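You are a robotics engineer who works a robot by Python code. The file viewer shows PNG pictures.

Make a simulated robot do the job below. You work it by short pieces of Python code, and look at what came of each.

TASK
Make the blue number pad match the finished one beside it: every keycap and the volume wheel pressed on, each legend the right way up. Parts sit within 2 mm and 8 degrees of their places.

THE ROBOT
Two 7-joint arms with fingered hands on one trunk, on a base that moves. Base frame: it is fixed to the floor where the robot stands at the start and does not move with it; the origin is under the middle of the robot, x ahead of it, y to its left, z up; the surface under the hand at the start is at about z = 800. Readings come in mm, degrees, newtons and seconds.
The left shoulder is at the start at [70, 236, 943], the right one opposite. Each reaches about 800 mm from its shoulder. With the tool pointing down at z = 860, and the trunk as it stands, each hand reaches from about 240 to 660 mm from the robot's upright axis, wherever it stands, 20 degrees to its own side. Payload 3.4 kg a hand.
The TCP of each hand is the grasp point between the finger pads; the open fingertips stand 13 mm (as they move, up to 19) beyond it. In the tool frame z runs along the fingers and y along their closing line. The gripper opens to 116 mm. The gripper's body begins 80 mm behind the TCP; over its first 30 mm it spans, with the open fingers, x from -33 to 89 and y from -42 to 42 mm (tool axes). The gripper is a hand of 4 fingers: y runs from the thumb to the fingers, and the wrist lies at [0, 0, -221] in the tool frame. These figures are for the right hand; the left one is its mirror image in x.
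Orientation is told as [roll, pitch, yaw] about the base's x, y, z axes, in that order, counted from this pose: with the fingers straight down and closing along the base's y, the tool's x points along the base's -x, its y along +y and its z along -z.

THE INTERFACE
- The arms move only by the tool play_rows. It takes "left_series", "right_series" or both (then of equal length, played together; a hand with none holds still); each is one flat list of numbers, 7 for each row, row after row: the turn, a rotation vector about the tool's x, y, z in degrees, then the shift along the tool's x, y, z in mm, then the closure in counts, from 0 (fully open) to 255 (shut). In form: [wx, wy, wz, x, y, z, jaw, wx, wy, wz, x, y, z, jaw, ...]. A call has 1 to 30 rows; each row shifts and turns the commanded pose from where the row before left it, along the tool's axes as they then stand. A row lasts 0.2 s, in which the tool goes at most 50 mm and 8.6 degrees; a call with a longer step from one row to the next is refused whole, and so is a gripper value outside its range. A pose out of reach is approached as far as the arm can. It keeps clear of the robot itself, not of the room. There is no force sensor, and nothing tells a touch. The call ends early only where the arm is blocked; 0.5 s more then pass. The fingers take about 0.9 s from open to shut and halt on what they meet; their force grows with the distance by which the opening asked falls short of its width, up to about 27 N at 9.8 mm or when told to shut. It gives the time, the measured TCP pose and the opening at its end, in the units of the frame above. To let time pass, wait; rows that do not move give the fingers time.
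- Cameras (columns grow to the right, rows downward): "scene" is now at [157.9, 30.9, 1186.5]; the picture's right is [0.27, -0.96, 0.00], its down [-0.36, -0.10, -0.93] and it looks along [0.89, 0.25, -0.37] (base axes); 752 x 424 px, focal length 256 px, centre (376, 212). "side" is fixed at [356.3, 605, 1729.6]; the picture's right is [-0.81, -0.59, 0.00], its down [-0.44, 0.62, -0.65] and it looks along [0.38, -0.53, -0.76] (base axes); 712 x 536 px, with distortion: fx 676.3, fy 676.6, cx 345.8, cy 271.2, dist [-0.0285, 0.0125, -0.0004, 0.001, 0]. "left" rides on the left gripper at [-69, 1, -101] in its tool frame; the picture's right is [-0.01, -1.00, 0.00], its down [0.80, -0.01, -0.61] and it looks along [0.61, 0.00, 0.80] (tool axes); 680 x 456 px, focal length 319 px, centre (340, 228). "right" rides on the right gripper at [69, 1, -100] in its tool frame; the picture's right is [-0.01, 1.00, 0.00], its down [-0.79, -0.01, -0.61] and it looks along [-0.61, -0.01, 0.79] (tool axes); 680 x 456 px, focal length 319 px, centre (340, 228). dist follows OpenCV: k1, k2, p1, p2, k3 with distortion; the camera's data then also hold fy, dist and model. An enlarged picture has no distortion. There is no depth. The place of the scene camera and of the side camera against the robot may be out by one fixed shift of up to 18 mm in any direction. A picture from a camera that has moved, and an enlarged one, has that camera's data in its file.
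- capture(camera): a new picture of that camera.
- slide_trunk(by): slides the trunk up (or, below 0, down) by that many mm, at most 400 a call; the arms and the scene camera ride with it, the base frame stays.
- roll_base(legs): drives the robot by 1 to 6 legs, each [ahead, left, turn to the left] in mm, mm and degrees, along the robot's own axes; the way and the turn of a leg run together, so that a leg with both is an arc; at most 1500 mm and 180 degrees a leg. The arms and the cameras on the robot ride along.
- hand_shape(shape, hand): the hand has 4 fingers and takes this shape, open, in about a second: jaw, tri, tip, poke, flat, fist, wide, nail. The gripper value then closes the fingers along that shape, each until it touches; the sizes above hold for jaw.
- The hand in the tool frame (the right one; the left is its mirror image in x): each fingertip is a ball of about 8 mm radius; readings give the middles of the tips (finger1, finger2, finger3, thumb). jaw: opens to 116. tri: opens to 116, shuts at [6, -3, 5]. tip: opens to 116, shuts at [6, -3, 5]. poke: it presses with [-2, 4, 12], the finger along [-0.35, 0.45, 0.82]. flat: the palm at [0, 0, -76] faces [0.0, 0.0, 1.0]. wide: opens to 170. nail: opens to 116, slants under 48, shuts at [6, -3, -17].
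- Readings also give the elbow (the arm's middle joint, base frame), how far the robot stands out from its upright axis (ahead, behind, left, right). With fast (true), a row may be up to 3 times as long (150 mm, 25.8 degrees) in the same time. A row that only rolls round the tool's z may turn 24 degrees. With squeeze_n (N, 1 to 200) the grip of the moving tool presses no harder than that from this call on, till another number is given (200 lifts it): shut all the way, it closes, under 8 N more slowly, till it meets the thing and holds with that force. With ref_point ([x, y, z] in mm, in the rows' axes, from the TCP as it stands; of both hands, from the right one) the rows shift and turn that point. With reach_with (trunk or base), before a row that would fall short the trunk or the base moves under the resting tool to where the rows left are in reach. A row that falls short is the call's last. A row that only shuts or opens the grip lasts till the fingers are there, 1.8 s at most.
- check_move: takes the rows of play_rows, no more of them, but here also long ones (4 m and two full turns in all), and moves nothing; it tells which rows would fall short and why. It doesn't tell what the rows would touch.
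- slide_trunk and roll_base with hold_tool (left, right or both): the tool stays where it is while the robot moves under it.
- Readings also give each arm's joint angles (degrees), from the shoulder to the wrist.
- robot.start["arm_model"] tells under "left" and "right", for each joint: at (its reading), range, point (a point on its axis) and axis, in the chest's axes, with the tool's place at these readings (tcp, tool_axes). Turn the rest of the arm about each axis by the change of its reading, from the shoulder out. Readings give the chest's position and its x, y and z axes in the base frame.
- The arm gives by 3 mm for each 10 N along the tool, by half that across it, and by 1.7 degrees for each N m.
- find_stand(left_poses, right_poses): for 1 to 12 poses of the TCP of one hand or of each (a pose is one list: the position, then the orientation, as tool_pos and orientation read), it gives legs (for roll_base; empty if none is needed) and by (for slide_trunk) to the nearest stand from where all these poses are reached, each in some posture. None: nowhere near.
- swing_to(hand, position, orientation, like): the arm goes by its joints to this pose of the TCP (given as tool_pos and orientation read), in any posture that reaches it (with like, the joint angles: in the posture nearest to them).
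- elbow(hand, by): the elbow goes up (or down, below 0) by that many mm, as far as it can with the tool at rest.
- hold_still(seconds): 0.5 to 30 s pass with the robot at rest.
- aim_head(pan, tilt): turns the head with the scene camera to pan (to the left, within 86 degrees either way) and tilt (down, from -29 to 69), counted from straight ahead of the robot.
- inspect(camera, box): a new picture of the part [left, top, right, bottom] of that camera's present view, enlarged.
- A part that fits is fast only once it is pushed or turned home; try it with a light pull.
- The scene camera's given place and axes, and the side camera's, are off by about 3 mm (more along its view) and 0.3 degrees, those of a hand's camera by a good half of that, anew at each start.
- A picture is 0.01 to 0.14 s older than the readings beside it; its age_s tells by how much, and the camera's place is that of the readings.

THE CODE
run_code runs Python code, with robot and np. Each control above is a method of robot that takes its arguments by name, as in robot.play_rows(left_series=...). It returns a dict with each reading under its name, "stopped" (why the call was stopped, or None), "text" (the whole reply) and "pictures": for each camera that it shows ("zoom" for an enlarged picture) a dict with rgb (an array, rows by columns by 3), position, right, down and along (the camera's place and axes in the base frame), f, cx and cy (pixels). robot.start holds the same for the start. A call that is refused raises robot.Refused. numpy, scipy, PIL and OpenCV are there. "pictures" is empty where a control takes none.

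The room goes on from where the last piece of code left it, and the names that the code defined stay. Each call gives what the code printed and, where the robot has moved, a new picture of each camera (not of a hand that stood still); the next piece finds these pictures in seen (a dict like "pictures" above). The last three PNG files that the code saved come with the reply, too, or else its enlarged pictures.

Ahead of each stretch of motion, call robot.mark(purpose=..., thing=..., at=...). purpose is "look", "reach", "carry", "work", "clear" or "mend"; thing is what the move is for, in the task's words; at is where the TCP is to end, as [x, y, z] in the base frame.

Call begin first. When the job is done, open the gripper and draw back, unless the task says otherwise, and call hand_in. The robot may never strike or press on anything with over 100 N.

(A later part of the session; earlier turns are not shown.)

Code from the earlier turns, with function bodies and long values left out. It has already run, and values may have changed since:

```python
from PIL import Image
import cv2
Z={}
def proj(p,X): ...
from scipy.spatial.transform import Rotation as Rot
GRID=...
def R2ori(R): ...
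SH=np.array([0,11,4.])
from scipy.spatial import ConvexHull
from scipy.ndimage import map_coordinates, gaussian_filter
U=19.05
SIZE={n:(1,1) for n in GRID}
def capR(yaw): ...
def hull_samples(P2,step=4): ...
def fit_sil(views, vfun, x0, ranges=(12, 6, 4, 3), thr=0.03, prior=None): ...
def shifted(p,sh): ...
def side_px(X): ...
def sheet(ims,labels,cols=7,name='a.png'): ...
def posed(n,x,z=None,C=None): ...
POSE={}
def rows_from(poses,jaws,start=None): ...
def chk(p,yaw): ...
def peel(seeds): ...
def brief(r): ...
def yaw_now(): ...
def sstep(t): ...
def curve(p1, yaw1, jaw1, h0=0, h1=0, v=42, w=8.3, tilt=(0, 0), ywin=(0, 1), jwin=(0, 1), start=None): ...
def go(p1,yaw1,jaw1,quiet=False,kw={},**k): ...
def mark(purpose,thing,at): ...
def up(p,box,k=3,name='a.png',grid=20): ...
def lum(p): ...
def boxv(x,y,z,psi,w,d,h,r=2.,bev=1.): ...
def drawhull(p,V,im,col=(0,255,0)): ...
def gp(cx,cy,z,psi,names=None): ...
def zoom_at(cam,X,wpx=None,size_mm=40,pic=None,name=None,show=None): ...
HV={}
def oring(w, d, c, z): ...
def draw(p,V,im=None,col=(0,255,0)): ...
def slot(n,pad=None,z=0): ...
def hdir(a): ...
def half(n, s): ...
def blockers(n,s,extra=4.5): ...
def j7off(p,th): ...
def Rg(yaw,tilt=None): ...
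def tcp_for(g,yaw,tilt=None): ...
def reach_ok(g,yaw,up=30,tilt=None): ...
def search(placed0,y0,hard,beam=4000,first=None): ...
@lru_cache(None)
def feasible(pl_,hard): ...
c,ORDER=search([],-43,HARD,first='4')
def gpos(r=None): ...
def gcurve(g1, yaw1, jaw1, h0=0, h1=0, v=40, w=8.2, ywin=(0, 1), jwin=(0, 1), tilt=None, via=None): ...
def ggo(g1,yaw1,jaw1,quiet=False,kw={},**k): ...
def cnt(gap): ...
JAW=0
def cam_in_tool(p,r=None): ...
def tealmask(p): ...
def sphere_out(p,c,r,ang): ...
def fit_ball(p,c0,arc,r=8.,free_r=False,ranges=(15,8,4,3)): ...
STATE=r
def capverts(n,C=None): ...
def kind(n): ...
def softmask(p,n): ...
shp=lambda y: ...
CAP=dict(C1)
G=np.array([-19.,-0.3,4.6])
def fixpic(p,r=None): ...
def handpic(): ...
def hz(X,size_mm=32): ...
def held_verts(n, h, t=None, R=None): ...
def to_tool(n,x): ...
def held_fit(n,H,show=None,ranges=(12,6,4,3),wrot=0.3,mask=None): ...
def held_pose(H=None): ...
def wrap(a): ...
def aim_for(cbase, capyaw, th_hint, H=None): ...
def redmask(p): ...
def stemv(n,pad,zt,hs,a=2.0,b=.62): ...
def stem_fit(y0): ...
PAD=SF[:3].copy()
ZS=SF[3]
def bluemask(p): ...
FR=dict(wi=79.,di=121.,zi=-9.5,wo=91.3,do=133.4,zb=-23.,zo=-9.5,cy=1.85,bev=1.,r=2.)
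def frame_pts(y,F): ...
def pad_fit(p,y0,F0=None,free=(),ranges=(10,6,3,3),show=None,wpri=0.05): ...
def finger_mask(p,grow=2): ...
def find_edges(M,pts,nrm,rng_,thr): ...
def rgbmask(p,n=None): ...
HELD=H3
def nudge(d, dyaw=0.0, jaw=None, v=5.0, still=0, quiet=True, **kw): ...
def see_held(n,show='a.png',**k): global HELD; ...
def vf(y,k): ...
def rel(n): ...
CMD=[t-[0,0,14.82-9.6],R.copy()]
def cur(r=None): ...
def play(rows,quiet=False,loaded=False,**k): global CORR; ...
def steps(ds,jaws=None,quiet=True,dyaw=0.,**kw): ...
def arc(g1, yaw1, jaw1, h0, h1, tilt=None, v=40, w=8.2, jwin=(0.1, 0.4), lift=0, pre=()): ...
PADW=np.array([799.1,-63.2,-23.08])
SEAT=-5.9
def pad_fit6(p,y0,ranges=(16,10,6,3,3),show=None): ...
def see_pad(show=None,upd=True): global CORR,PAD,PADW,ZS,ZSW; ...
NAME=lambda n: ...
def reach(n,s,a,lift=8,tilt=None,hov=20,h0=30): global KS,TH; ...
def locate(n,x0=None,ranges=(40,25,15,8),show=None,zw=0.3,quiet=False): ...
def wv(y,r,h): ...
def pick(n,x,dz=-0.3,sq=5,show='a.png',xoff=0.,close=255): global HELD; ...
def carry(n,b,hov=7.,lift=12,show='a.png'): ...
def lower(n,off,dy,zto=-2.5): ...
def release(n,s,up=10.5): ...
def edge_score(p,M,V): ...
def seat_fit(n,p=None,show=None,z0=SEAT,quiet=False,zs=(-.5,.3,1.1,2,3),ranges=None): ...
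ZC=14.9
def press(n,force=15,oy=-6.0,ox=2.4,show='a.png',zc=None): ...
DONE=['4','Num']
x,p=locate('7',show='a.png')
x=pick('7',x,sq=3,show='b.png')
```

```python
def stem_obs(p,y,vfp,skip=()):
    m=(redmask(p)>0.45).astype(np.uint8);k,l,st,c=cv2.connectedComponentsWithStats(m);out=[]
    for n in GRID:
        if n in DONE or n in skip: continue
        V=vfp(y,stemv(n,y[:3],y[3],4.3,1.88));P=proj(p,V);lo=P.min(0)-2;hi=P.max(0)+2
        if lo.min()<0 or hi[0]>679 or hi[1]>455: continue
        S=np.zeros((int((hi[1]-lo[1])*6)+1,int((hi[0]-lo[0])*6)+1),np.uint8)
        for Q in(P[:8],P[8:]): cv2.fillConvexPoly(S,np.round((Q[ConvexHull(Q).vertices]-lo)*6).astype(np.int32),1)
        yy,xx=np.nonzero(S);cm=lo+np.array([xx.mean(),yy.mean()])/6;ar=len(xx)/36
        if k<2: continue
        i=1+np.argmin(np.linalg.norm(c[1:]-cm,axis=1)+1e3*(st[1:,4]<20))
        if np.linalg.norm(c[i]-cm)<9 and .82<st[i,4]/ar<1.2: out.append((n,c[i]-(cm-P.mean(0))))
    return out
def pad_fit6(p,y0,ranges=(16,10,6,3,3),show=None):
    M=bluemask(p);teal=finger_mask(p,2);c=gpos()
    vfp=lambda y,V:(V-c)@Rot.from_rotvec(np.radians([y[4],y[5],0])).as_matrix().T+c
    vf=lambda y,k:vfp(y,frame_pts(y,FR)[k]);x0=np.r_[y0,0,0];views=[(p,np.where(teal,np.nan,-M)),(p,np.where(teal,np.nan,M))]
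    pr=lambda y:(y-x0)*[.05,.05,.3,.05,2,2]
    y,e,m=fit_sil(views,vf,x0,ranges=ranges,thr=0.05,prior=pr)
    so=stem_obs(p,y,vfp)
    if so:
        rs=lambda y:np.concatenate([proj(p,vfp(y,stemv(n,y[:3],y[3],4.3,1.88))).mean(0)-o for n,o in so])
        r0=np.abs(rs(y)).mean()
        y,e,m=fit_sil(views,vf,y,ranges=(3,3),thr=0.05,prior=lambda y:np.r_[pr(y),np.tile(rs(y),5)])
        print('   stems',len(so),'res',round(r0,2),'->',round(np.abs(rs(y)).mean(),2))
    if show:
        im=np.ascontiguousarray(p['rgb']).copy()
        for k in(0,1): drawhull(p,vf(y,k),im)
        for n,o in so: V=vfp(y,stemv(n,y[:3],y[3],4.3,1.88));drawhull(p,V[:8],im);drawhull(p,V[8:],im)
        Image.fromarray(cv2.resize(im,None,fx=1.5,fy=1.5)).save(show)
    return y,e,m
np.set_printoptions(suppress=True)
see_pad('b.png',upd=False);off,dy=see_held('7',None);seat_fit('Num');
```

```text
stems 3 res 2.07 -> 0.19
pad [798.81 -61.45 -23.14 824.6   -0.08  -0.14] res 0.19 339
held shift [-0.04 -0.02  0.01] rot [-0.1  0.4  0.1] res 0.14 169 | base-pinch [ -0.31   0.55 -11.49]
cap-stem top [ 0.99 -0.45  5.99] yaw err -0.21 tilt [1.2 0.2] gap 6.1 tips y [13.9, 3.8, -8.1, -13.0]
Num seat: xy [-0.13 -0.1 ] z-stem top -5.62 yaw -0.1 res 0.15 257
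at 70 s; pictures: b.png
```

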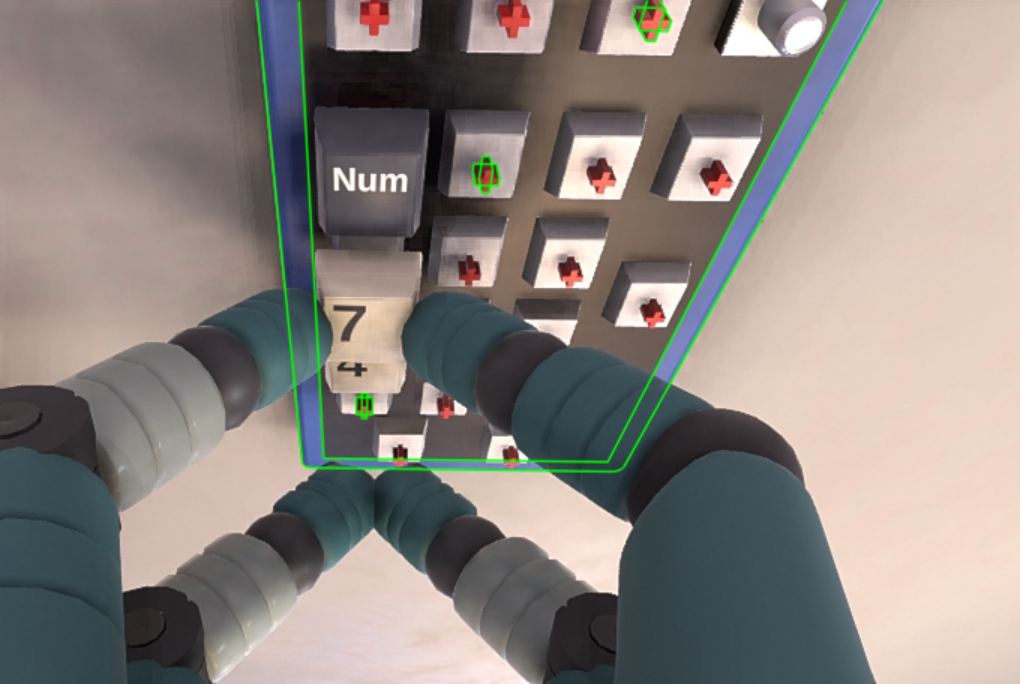

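```python
LEG={}
def legend_blob(n,p,c,Rc):
    w,h=[(SIZE[n][i]-1)*U+13.2 for i in(0,1)];res=10
    xs=(np.arange(int(w*res))+.5)/res-w/2;ys=(np.arange(int(h*res))+.5)/res-h/2;xx,yy=np.meshgrid(xs,ys)
    keep=(xx<-w/2+13.2)&(yy>h/2-13.2)
    uv=proj(p,np.stack([xx,yy,0*xx+CAP['h']],-1).reshape(-1,3)@Rc.T+c).reshape(*xx.shape,2)
    if uv[keep].min()<0 or uv[keep][:,0].max()>679 or uv[keep][:,1].max()>455: return None
    a=map_coordinates(np.asarray(p['rgb']).astype(float)[...,2 if kind(n)=='o' else 1],[uv[...,1],uv[...,0]],order=1)
    if map_coordinates(finger_mask(p).astype(float),[uv[...,1],uv[...,0]],order=1)[keep].mean()>.02: return None
    if kind(n)=='c': a=-a
    bg=np.median(a[keep]);top=np.percentile(a[keep],99.3);m=(a>(bg+top)/2)&keep
    if top-bg<35: return None
    return np.array([xx[m].mean(),yy[m].mean(),CAP['h']]),m.sum()/res**2
def learn_legend(n,p,c,Rc):
    b=legend_blob(n,p,c,Rc)
    if b: LEG[n]=b
    print('   legend',n,b and (b[0].round(2),b[1]))
_stem_obs=stem_obs
def stem_obs(p,y,vfp):
    m=(redmask(p)>0.55).astype(np.uint8);k,l,st,c=cv2.connectedComponentsWithStats(m);out=[]
    for n in GRID:
        if n in DONE:
            if n in LEG:
                c0=vfp(y,slot(n,y[:3],y[3]-5.55));b=legend_blob(n,p,c0,capR(y[2]))
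                if b and .8<b[1]/LEG[n][1]<1.25 and np.linalg.norm(b[0]-LEG[n][0])<1.3: out.append((n,proj(p,c0+capR(y[2])@b[0]),LEG[n][0]+[0,0,-5.55]))
            continue
        V=vfp(y,stemv(n,y[:3],y[3],4.3,1.88));P=proj(p,V);lo=P.min(0)-2;hi=P.max(0)+2
        if lo.min()<0 or hi[0]>679 or hi[1]>455 or k<2: continue
        S=np.zeros((int((hi[1]-lo[1])*6)+1,int((hi[0]-lo[0])*6)+1),np.uint8)
        for Q in(P[:8],P[8:]): cv2.fillConvexPoly(S,np.round((Q[ConvexHull(Q).vertices]-lo)*6).astype(np.int32),1)
        yy,xx=np.nonzero(S);cm=lo+np.array([xx.mean(),yy.mean()])/6;ar=len(xx)/36
        i=1+np.argmin(np.linalg.norm(c[1:]-cm,axis=1)+1e3*(st[1:,4]<20))
        if np.linalg.norm(c[i]-cm)<9 and .85<st[i,4]/ar<1.35: out.append((n,c[i]-cm+proj(p,V.mean(0)),np.array([0,0,-2.15])))
    return out
def pad_fit6(p,y0,ranges=(16,10,6,3,3),show=None):
    M=bluemask(p);teal=finger_mask(p,2);c=gpos()
    vfp=lambda y,V:(V-c)@Rot.from_rotvec(np.radians([y[4],y[5],0])).as_matrix().T+c
    vf=lambda y,k:vfp(y,frame_pts(y,FR)[k]);x0=np.r_[y0,0,0];views=[(p,np.where(teal,np.nan,-M)),(p,np.where(teal,np.nan,M))]
    pr=lambda y:np.tile((y-x0)*[.02,.02,.1,.02,2,2],6)
    y,e,m=fit_sil(views,vf,x0,ranges=ranges,thr=0.05,prior=pr)
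    so=stem_obs(p,y,vfp)
    if so:
        rs=lambda y:np.concatenate([proj(p,vfp(y,slot(n,y[:3],y[3])+capR(y[2])@q))-o for n,o,q in so])
        r0=np.abs(rs(y)).mean()
        y,e,m=fit_sil(views,vf,y,ranges=(3,3),thr=0.05,prior=lambda y:np.r_[pr(y),np.tile(rs(y),5)])
        print('   marks',[s[0] for s in so],'res',round(r0,2),'->',round(np.abs(rs(y)).mean(),2))
    if show:
        im=np.ascontiguousarray(p['rgb']).copy()
        for k in(0,1): drawhull(p,vf(y,k),im)
        for n,o,q in so: cv2.circle(im,tuple((o*16).astype(int).tolist()),32,(0,255,0),-1,cv2.LINE_AA,4)
        Image.fromarray(cv2.resize(im,None,fx=1.5,fy=1.5)).save(show)
    return y,e,m
learn_legend('4',HV['4b'],np.r_[891.79,144.87,804.25],capR(-138.21))
learn_legend('7',p,np.r_[868.55,279.28,803.48],capR(-102.75))
y,pn=seat_fit('Num');learn_legend('Num',pn,slot('Num',z=ZS+SEAT)+y[:3],capR(PAD[2]+y[3]))
see_pad(upd=False);off,dy=see_held('7',None)
off,dy=lower('7',off,dy)
if np.linalg.norm(off[:2])<1.2 and off[2]<-1.2:
    y=release('7',0)
    if abs(y[2])<.9 and np.linalg.norm(y[:2])<.8: press('7',show='c.png');DONE.append('7')
```

```text
legend 4 (array([-2.07,  1.88, 10.08]), np.float64(21.81))
   legend 7 (array([-2.81,  2.47, 10.08]), np.float64(16.86))
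Num seat: xy [-0.13 -0.1 ] z-stem top -5.64 yaw -0.1 res 0.16 257
   legend Num (array([-0.4 ,  2.41, 10.08]), np.float64(20.19))
   marks ['Num'] res 1.34 -> 0.28
pad [798.78 -61.36 -23.15 824.48  -0.17  -0.08] res 0.18 350
held shift [0. 0. 0.] rot [-0.  0.  0.] res 0.14 169 | base-pinch [ -0.29   0.57 -11.49]
cap-stem top [ 1.03 -0.52  6.11] yaw err -0.2 tilt [1.2 0.1] gap 6.1 tips y [13.9, 3.8, -8.1, -13.0]
   marks ['Esc', 'Tab', 'Num', '4'] res 1.64 -> 0.54
pad [799.   -62.81 -23.17 824.07  -0.02  -0.02] res 0.19 351
held shift [ 0.11 -0.06  0.2 ] rot [0.4 1.2 0. ] res 0.13 113 | base-pinch [ -0.14   0.49 -11.28]
cap-stem top [-0.24  0.03 -1.75] yaw err -0.26 tilt [ 2.2 -0.2] gap 6.1 tips y [13.9, 3.8, -8.1, -13.0]
   marks ['Num', '4'] res 1.34 -> 1.03
pad [798.54 -62.97 -23.1  825.05  -0.26  -0.08] res 0.19 388
7 seat: xy [ 0.04 -0.22] z-stem top -5.66 yaw 0.0 res 0.15 186
   marks ['Num', '1'] res 0.61 -> 0.25
pad [798.32 -63.47 -23.08 824.73  -0.08   0.08] res 0.18 348
pressed: pinch [ 2.79 -5.32 14.9 ] force about 15 tips [-18.6, 7.5, 4.6] [-18.0, -4.9, 5.0] t 74.6
7 seat: xy [ 0.23 -0.47] z-stem top -5.37 yaw -0.1 res 0.14 117
at 75 s; pictures: scene, left, side, a.png, b.png, c.png
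```

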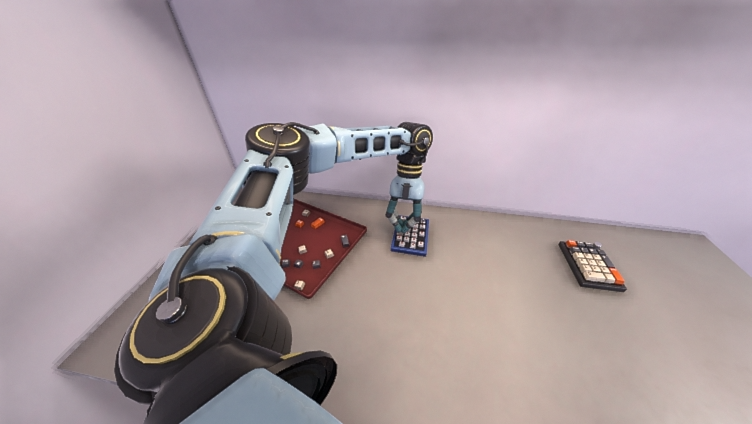

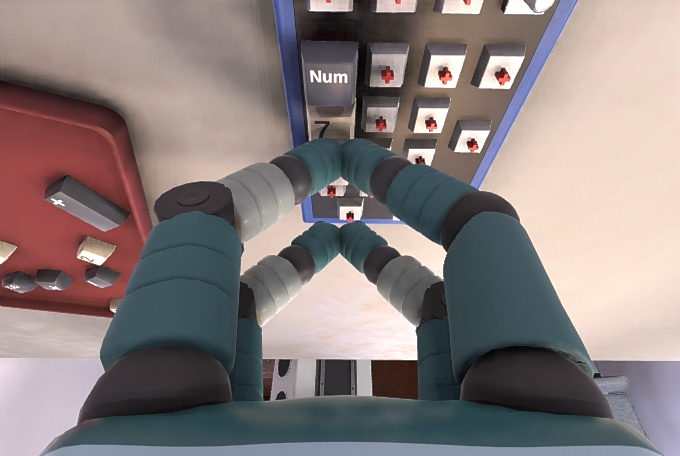

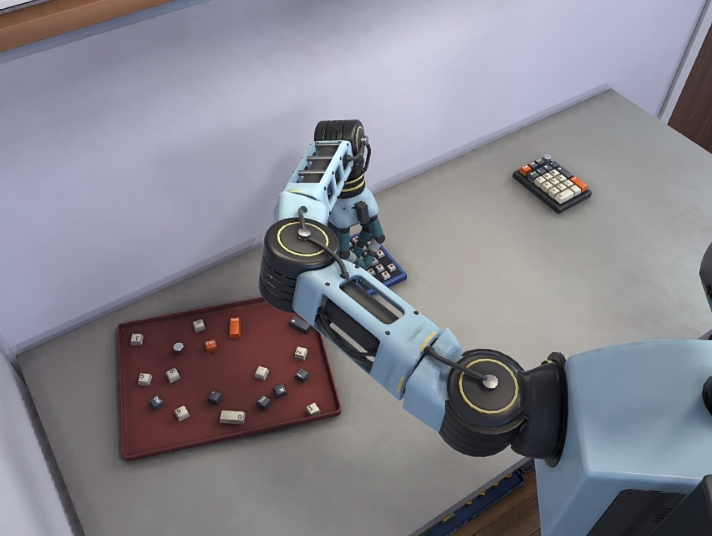

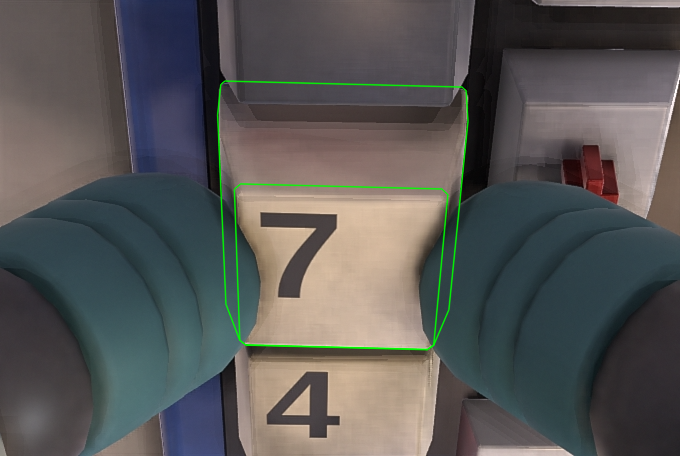

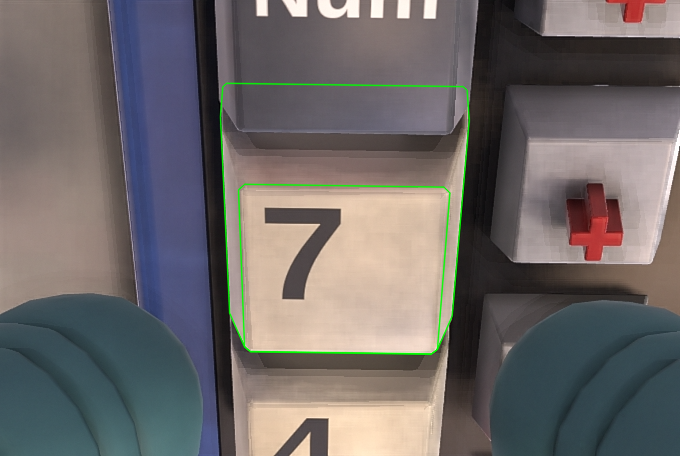

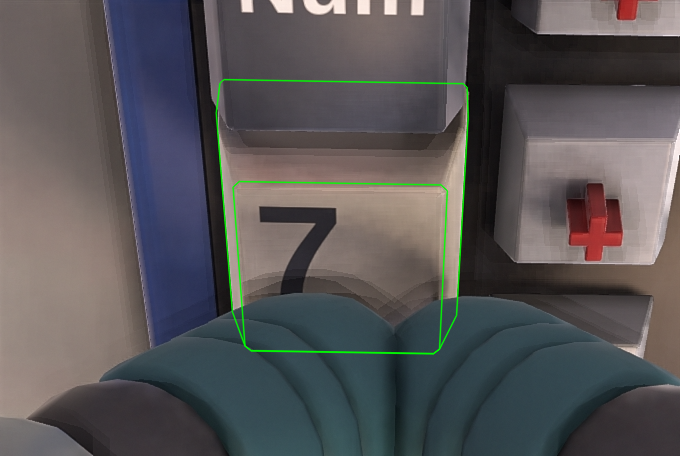

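```python
p=hz(np.r_[PADW[:2],815],140);m=(redmask(p)>0.55).astype(np.uint8);k,l,st,c=cv2.connectedComponentsWithStats(m)
for n in ('/','x','-','8','9','+'):
    V=stemv(n,PAD,ZS,4.3,1.88);P=proj(p,V);lo=P.min(0)-2;hi=P.max(0)+2;S=np.zeros((int((hi[1]-lo[1])*6)+1,int((hi[0]-lo[0])*6)+1),np.uint8)
    for Q in(P[:8],P[8:]): cv2.fillConvexPoly(S,np.round((Q[ConvexHull(Q).vertices]-lo)*6).astype(np.int32),1)
    i=1+np.argmin(np.linalg.norm(c[1:]-P.mean(0),axis=1));print(n,(c[i]-P.mean(0)).round(1),st[i,4]/(S.sum()/36))
reach('1',0,-23,lift=14)
x,p=locate('1',show='a.png');learn_legend('1',p,np.r_[x[0],x[1],x[3]],capR(x[2]))
p=hz(np.r_[x[:2],808],80);im=np.ascontiguousarray(p['rgb']).copy()
nrm=hdir(139.8);al=hdir(49.8);c0=np.r_[x[:2],x[3]]
for dd,zz,col in[(12,0,(0,255,0)),(14,0,(0,255,255)),(14,10,(255,255,0)),(18,10,(255,0,255))]:
    for a0 in(-45,30): cv2.polylines(im,[(proj(p,np.array([c0+nrm*dd+al*a+[0,0,zz] for a in(a0,a0+15)]))*16).astype(np.int32)],False,col,1,cv2.LINE_AA,4)
Image.fromarray(cv2.resize(im,None,fx=1.6,fy=1.6)).save('b.png')
```

```text
/ [-0.   0.7] 0.776713475309216
x [ 0.1 -0.2] 0.66337918505061
- [-0.1  0.4] 0.7048106121144319
8 [-0.1  0.3] 0.7331975560081466
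9 [-0.1  0.1] 0.6202004278797433
+ [-0.1  0.1] 0.6669895858561395
arrived, off by [ 0.4 -0.7 -0.3] rows 12 q [94.2, 125.7, -99.8, 131.0, -84.7, 99.1, -46.7] t 77.4
1 at [694.61 231.23 -22.48 802.59] res 0.2 233 | cap-pinch x,y 1.49 0.06 delta 20.81
   legend 1 (array([-2.88,  1.06, 10.08]), np.float64(18.77))
at 77 s; pictures: scene, left, side, a.png, b.png
```

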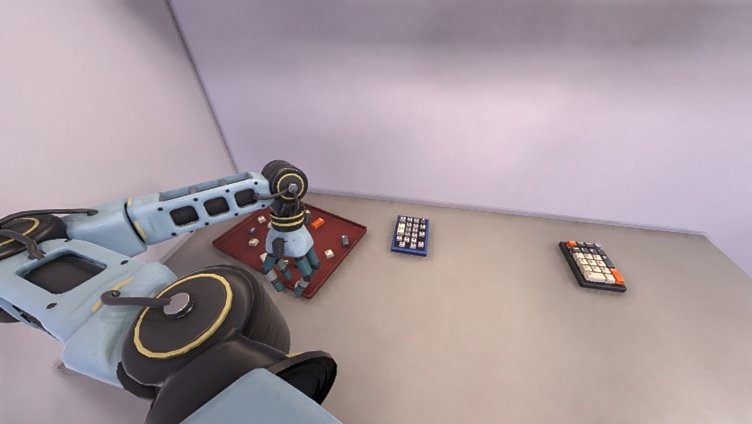

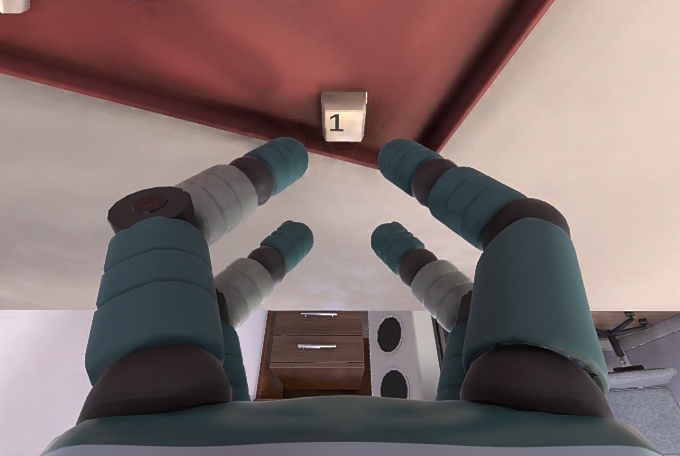

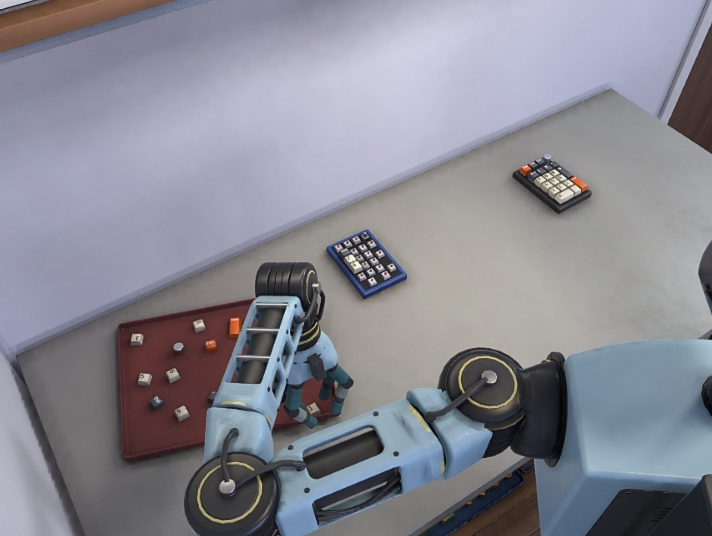

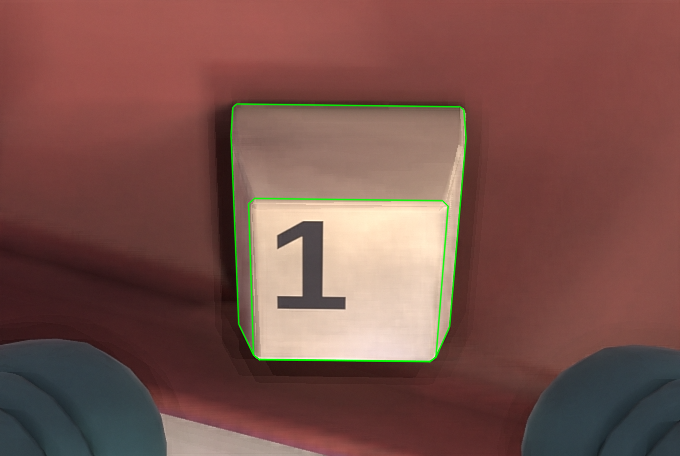

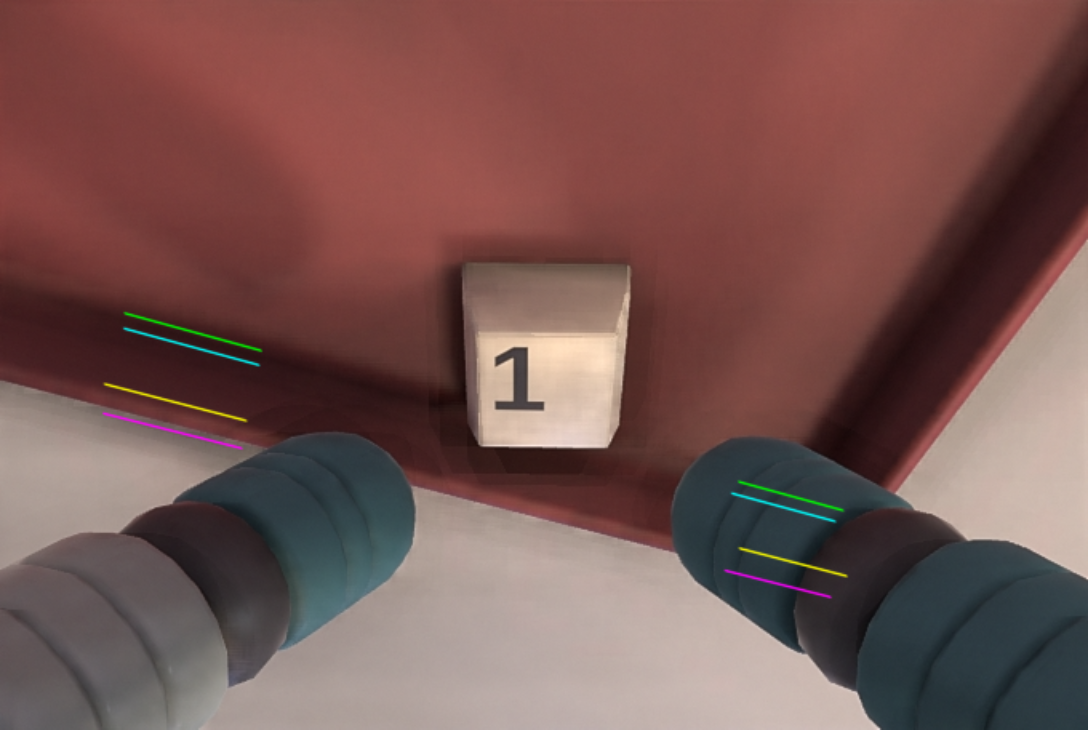

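```python
import inspect as _i
def stem_obs(p,y,vfp):
    m=(redmask(p)>0.4).astype(np.uint8);k,l,st,c=cv2.connectedComponentsWithStats(m);out=[];fm=finger_mask(p,2)
    for n in GRID:
        if n in DONE:
            if n in LEG:
                c0=vfp(y,slot(n,y[:3],y[3]-5.55));b=legend_blob(n,p,c0,capR(y[2]))
                if b and .8<b[1]/LEG[n][1]<1.25 and np.linalg.norm(b[0]-LEG[n][0])<1.3: out.append((n,proj(p,c0+capR(y[2])@b[0]),LEG[n][0]+[0,0,-5.55]))
            continue
        V=vfp(y,stemv(n,y[:3],y[3],4.3,1.88));P=proj(p,V);lo=P.min(0);hi=P.max(0)
        if lo.min()<3 or hi[0]>676 or hi[1]>452 or k<2: continue
        i=1+np.argmin(np.linalg.norm(c[1:]-P.mean(0),axis=1)+1e3*(st[1:,4]<20));bb=st[i,:4]
        if fm[bb[1]:bb[1]+bb[3],bb[0]:bb[0]+bb[2]].any(): continue
        cb=bb[:2]+bb[2:]/2-.5
        if np.linalg.norm(cb-(lo+hi)/2)<9 and np.abs(bb[2:]-(hi-lo)).max()<2.5: out.append((n,cb-(lo+hi)/2+proj(p,V.mean(0)),np.array([0,0,-2.15])))
    return out
def pick(n,x,dz=-0.3,sq=3,show='b.png',xoff=0.,yoff=0.,gap=None,close=255):
    global HELD
    th=yaw_now();dyaw=wrap(x[2]+KS-th) if n!='wheel' else 0
    d=np.r_[x[:2],x[3]+CAP['h']+dz]+hdir(th)*xoff+hdir(th+90)*yoff-gpos();j=JAW if gap is None else cnt(gap)
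    g0=CMD[0]+CMD[1]@G;Ra=CMD[1];R1=Rg(R2ori(Ra)[2]+dyaw);rv=Rot.from_matrix(Ra.T@R1).as_rotvec();poses=[]
    prof=[(.65,.4),(1,.72),(1,.92),(1,1)] if gap is None else [(.5,.12),(.9,.3),(1,.5),(1,.72),(1,.9),(1,1)]
    for a,b in prof:
        R=Ra@Rot.from_rotvec(rv*a).as_matrix();poses.append((g0+d*[a,a,b]-R@G,R))
    rows=rows_from(poses,[j]*len(poses),start=tuple(CMD))+[0.]*6+[j]+[0.]*6+[float(close)]
    play(rows,True,loaded=True,squeeze_n=sq)
    x2,p=locate(n,x,ranges=(25,15,8),show=show,zw=.1);HELD=to_tool(n,x2)
    print('gap',STATE['left_finger_gap'],'tips',STATE['left_fingertips'][0],STATE['left_fingertips'][3],'t',STATE['time_s'])
    dlt=gpos()[2]-x2[3]-CAP['h'];sep=STATE['left_fingertips'][0][1]-STATE['left_fingertips'][3][1]-2*half(n,KS)
    return dlt<1.5 and 10.5<sep<17
ok=pick('1',x,xoff=2.5,yoff=-.8,gap=20.3)
if ok: off,dy=carry('1',-23,hov=7.5)
```

```text
1 at [695.64 230.95 -22.16 804.01] res 0.26 170 | cap-pinch x,y 2.04 1.1 delta 0.58
gap 8.1 tips [-18.7, 16.7, 4.8] [-19.0, -14.0, 5.0] t 79.8
arrived, off by [-0.1 -1.  -0.7] rows 11 q [90.7, 65.9, -95.5, 82.0, -75.8, 96.0, -38.4] t 82.6
   marks ['7', '8', '+', '4', '5', '6', '2', '3', 'Enter'] res 1.02 -> 0.43
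pad [799.2  -63.65 -23.12 824.83   0.03   0.03] res 0.22 320
held shift [ 0.26  0.41 -0.54] rot [1.1 0.5 0.1] res 0.14 162 | base-pinch [ -1.19   2.28 -11.19]
cap-stem top [-0.01  0.33  6.27] yaw err -0.01 tilt [ 0.7 -1.3] gap 5.6 tips y [14.6, 7.1, -5.9, -12.3]
at 83 s; pictures: scene, left, side, b.png, a.png
```

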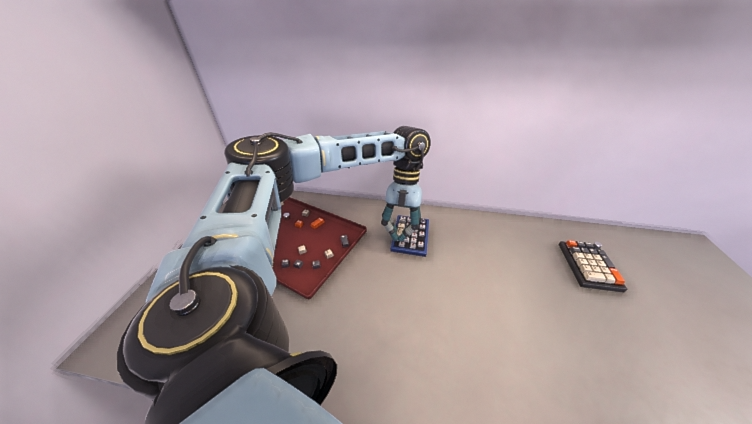

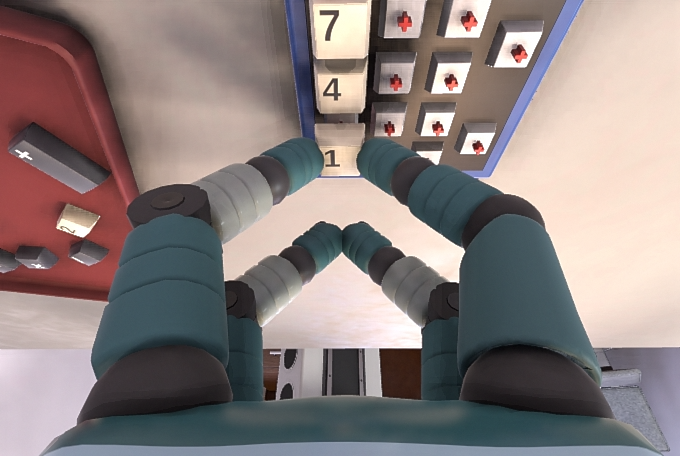

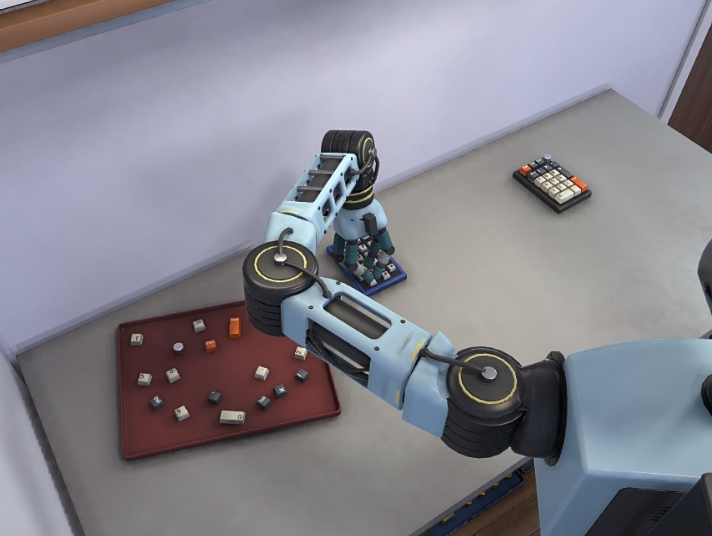

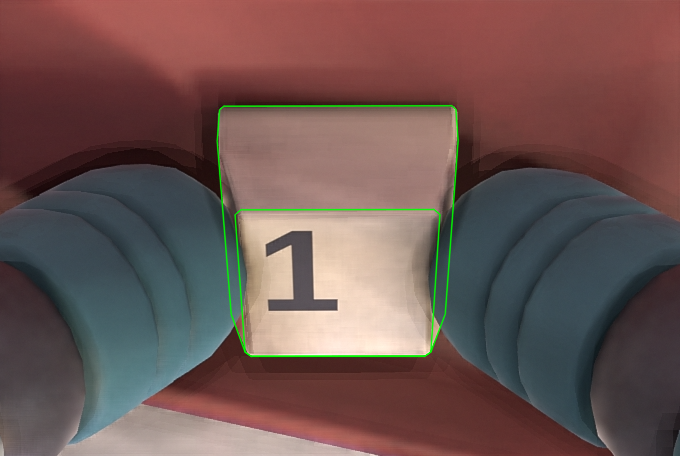

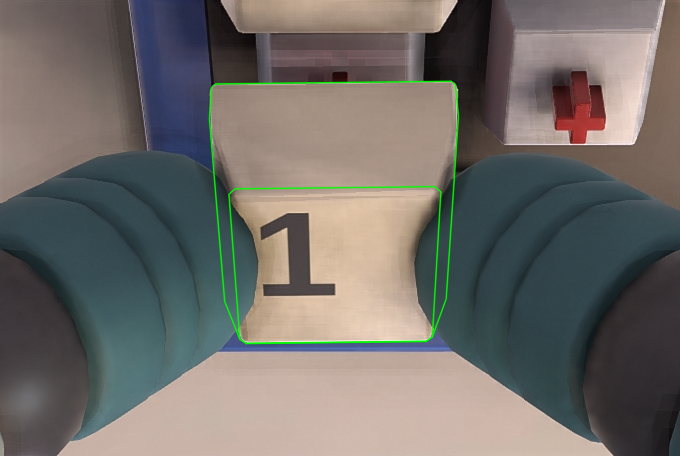

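```python
def place(n,off,dy,**pk):
    off,dy=lower(n,off,dy)
    if not(np.linalg.norm(off[:2])<1.2 and off[2]<-1.2): print('!! not on the stem');return False
    y=release(n,KS)
    if not(abs(y[2])<1.0 and np.linalg.norm(y[:2])<.9 and abs(y[3])<3): print('!! not seated');return False
    press(n,show=None,**pk);DONE.append(n);return True
def nxt(n,s,a,**k):
    global x,p
    reach(n,s,a,lift=14,**k);x,p=locate(n,show='c.png');POSE[n]=x[:3].copy();learn_legend(n,p,np.r_[x[0],x[1],x[3]],capR(x[2]))
if place('1',off,dy): nxt('-',90,14)
```

```text
marks ['7', '8', '9', '+', '4', '5', '6', '3'] res 0.51 -> 0.37
pad [799.54 -62.41 -23.11 825.59  -0.14  -0.06] res 0.2 326
held shift [ 0.   -0.03  0.5 ] rot [1.4 3.5 0.2] res 0.15 104 | base-pinch [ -1.19   2.27 -10.69]
cap-stem top [ 0.37 -0.62 -1.97] yaw err 0.18 tilt [ 4.2 -2.8] gap 5.6 tips y [14.6, 7.1, -5.9, -12.3]
   marks ['7', '8', '9', '4', '5', '6', '2', '3', 'Enter', '0'] res 0.4 -> 0.34
pad [798.58 -62.4  -23.13 825.04  -0.12  -0.08] res 0.22 348
1 seat: xy [0.06 0.01] z-stem top -5.67 yaw -0.0 res 0.12 184
   marks ['+', '4', '5', '6', '2', '3', 'Enter'] res 0.69 -> 0.37
pad [798.49 -62.83 -22.99 824.83  -0.05  -0.2 ] res 0.15 293
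pressed: pinch [ 2.62 -5.34 15.35] force about 16 tips [-19.1, 6.2, 4.8] [-18.4, -5.4, 5.4] t 87.1
arrived, off by [ 0.3  0.4 -0.3] rows 13 q [95.5, 119.6, -98.4, 93.5, -80.4, 98.1, -41.7] t 90.1
- at [833.05 303.64 -75.79 802.64] res 0.57 236 | cap-pinch x,y 0.79 -0.2 delta 20.79
   legend - (array([-4.16,  4.22, 10.08]), np.float64(2.63))
at 90 s; pictures: scene, left, side, a.png, b.png, c.png
```

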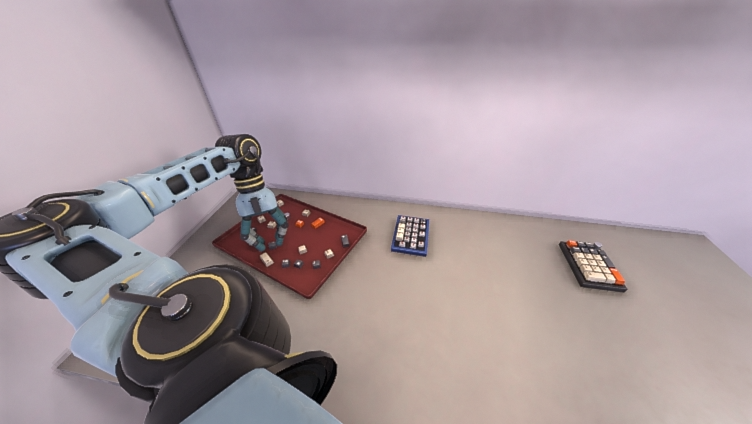

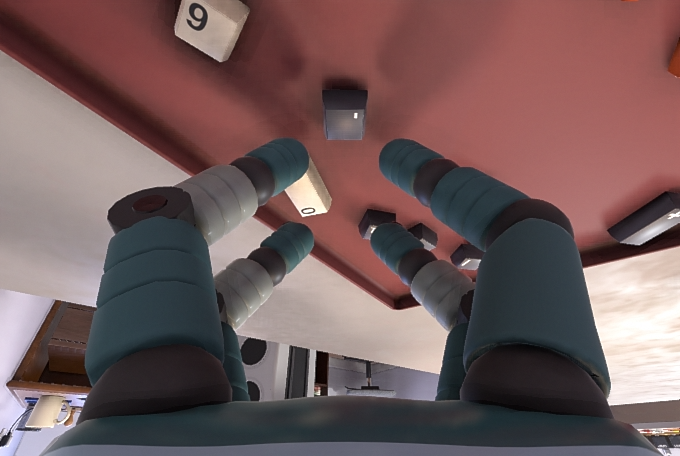

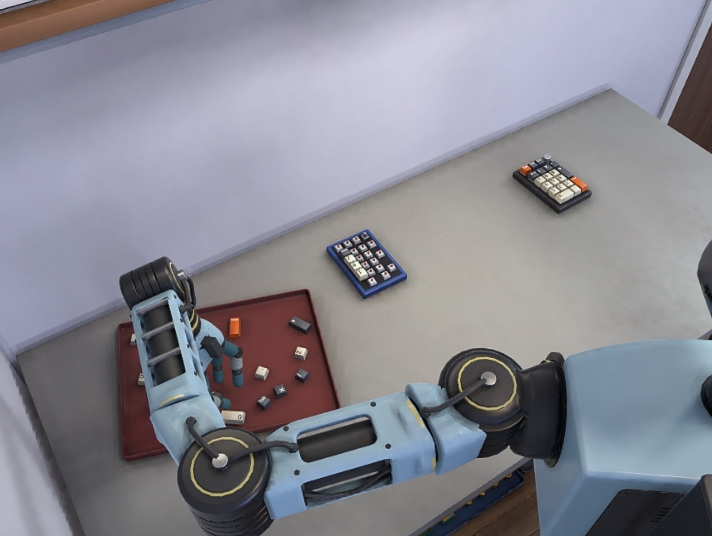

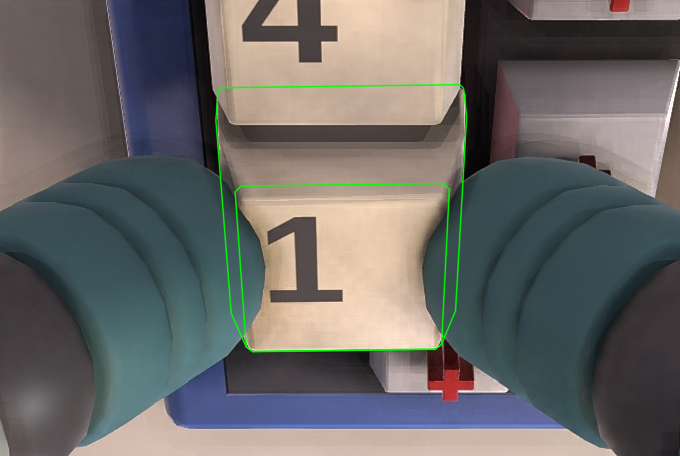

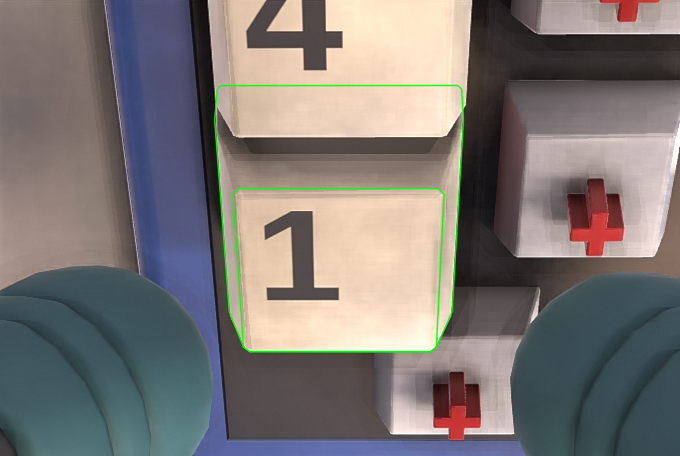

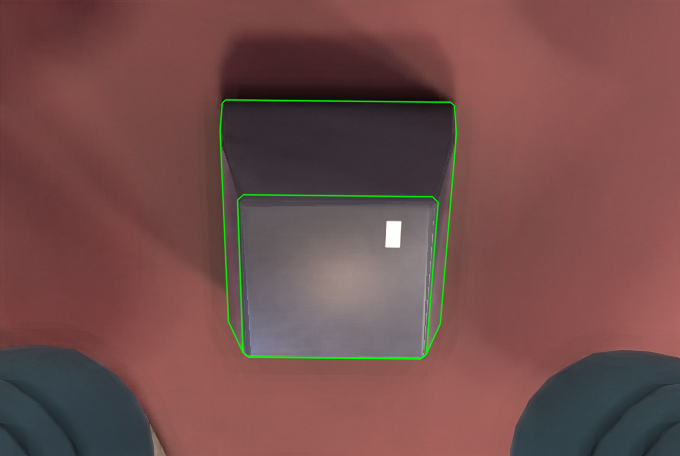

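```python
y,e,m=pad_fit(shifted(Z['blue'],SH),np.r_[PADW+[2.5,-2.5,0],823.5],ranges=(22,14,8,4,3),wpri=np.array([.05,.05,.3,.05]));print(y,e)
pb=shifted(Z['blue'],SH);im=np.ascontiguousarray(pb['rgb']).copy()
a=np.linspace(0,6.29,30)
big=cv2.resize(im[40:150,250:400],None,fx=7,fy=7,interpolation=cv2.INTER_CUBIC)
for z,r_,col in[(0,3,(0,255,0)),(3,3,(255,255,0)),(-5,3,(255,0,255))]:
    P=proj(pb,slot('wheel',y[:3],y[3]+z)+np.c_[np.cos(a),np.sin(a),0*a]*r_);cv2.polylines(big,[(((P-[250,40])*7+3)*16).astype(np.int32)],True,col,1,cv2.LINE_AA,4)
V=stemv('Del',y[:3],y[3],4.3,1.88)
for Q in(V[:8],V[8:]):
    P=proj(pb,Q);cv2.polylines(big,[(((P[ConvexHull(P).vertices]-[250,40])*7+3)*16).astype(np.int32)],True,(0,255,0),1,cv2.LINE_AA,4)
Image.fromarray(big).save('a.png')
```

```text
[800.86279735 -63.82202469 -23.17985759 826.11668366] 0.1367904483435288
at 90 s; pictures: a.png
```

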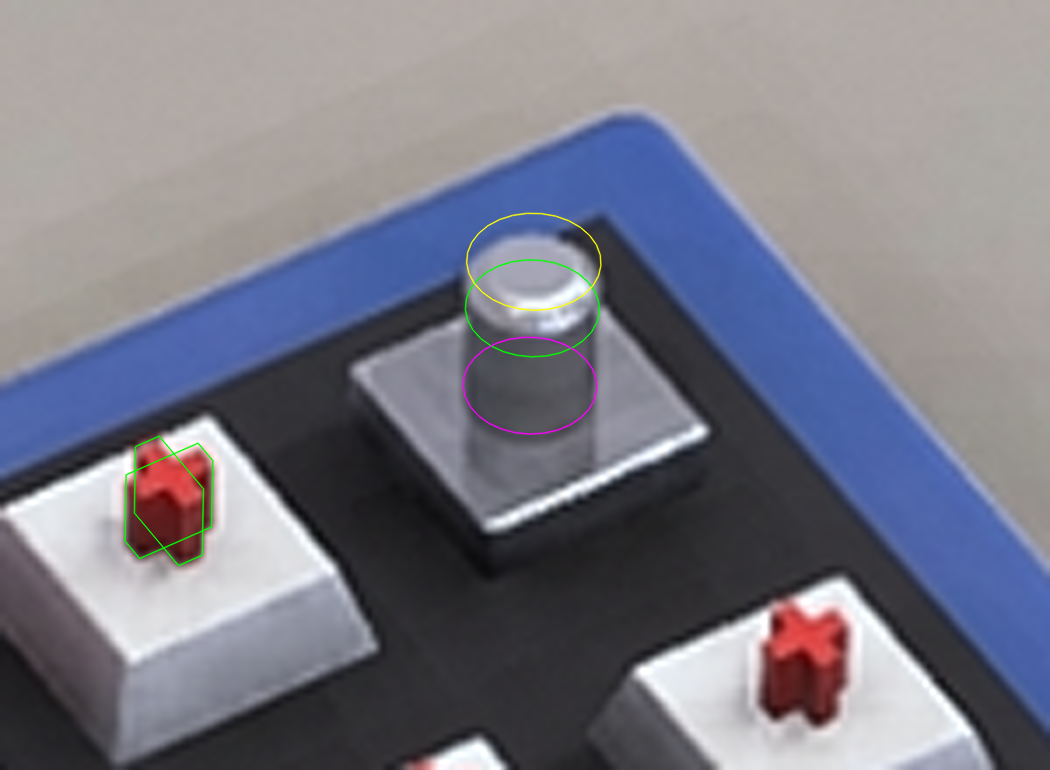

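```python
def far_clear(n,th,tilt):
    # smallest height of the free pair's nails over any part under them
    c=np.r_[POSE[n][:2],0];out=[]
    for m in POSE:
        if m==n or m in DONE: continue
        top=15.3 if m=='wheel' else 10.1
        for xx in np.linspace(-2.5,8,4):
            for yy in np.linspace(-half(n,KS)-20,half(n,KS)+20,15):
                q=(c-hdir(th)*(38*np.cos(np.radians(tilt))+xx)+hdir(th+90)*yy-np.r_[POSE[m][:2],0])@capR(POSE[m][2])
                hw=np.array([(SIZE.get(m,(1,1))[i]-1)*U/2+8.5 for i in(0,1)])
                if np.all(np.abs(q[:2])<hw): out.append((38*np.sin(np.radians(tilt))+(xx+2.5)*np.sin(np.radians(tilt))-top,m))
    return min(out) if out else None
def release(n,s,up=10.5,extra=3.6,shift=0.):
    j=cnt(2*half(n,s)+extra);ty=hdir(yaw_now()+90)
    steps(([ty*shift] if shift else [])+[[0,0,0],[0,0,up/2],[0,0,up/2]],jaws=[j]*(3+(shift!=0)))
    see_pad();y,p=seat_fit(n,show='b.png',z0=SEAT);return y
def place(n,off,dy,zto=-2.5,rk={},**pk):
    off,dy=lower(n,off,dy,zto)
    if not(np.linalg.norm(off[:2])<1.3 and off[2]<-0.8): print('!! not on the stem');return False
    y=release(n,KS,**rk)
    if not(abs(y[2])<1.0 and np.linalg.norm(y[:2])<.9 and abs(y[3])<3): print('!! not seated');return False
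    press(n,show=None,**pk);DONE.append(n);return True
print(far_clear('-',14,17),far_clear('-',14,19))
for n,s,a,b in ORDER[5:]: KS=s;print(n,far_clear(n,a,17),end='; ')
KS=90;TILT=19.
ok=pick('-',x)
if ok: off,dy=carry('-',67)
```

```text
(np.float64(1.0101247794639985), '0') (np.float64(2.2715898693719545), '0')
Esc (np.float64(3.0567267125231563), '8'); + None; 8 None; 2 (np.float64(1.0101247794639985), '/'); Enter None; 6 None; 0 (np.float64(1.0101247794639985), '-'); 5 (np.float64(1.0101247794639985), '6'); x (np.float64(1.0101247794639985), '/'); . (np.float64(3.0567267125231563), 'Tab'); Del (np.float64(3.0567267125231563), '6'); Tab (np.float64(1.0101247794639985), 'x'); / (np.float64(1.0101247794639985), '2'); 9 (np.float64(4.080027679052735), '-'); 3 None; - at [832.86 304.59 -75.85 802.95] res 0.27 165 | cap-pinch x,y -0.13 0.61 delta 0.32
gap 11.2 tips [-19.7, 15.1, 4.8] [-18.2, -14.2, 4.9] t 92.0
arrived, off by [ 0.5 -0.4 -0.9] rows 15 q [93.2, 64.6, -99.4, 79.5, -74.9, 69.4, 48.0] t 95.6
   marks ['Tab', 'Del', 'x', '9', '+', '6', '3', 'Enter'] res 0.39 -> 0.31
pad [799.   -63.62 -23.12 824.63   0.09  -0.12] res 0.23 366
held shift [ 0.   -0.73 -1.71] rot [0.  0.5 0.3] res 0.23 168 | base-pinch [ -0.56  -0.4  -12.11]
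cap-stem top [ 0.5  -0.21  4.69] yaw err 0.36 tilt [0.7 0.1] gap 5.7 tips y [13.8, 6.6, -5.0, -13.0]
at 96 s; pictures: scene, left, side, b.png, a.png
```

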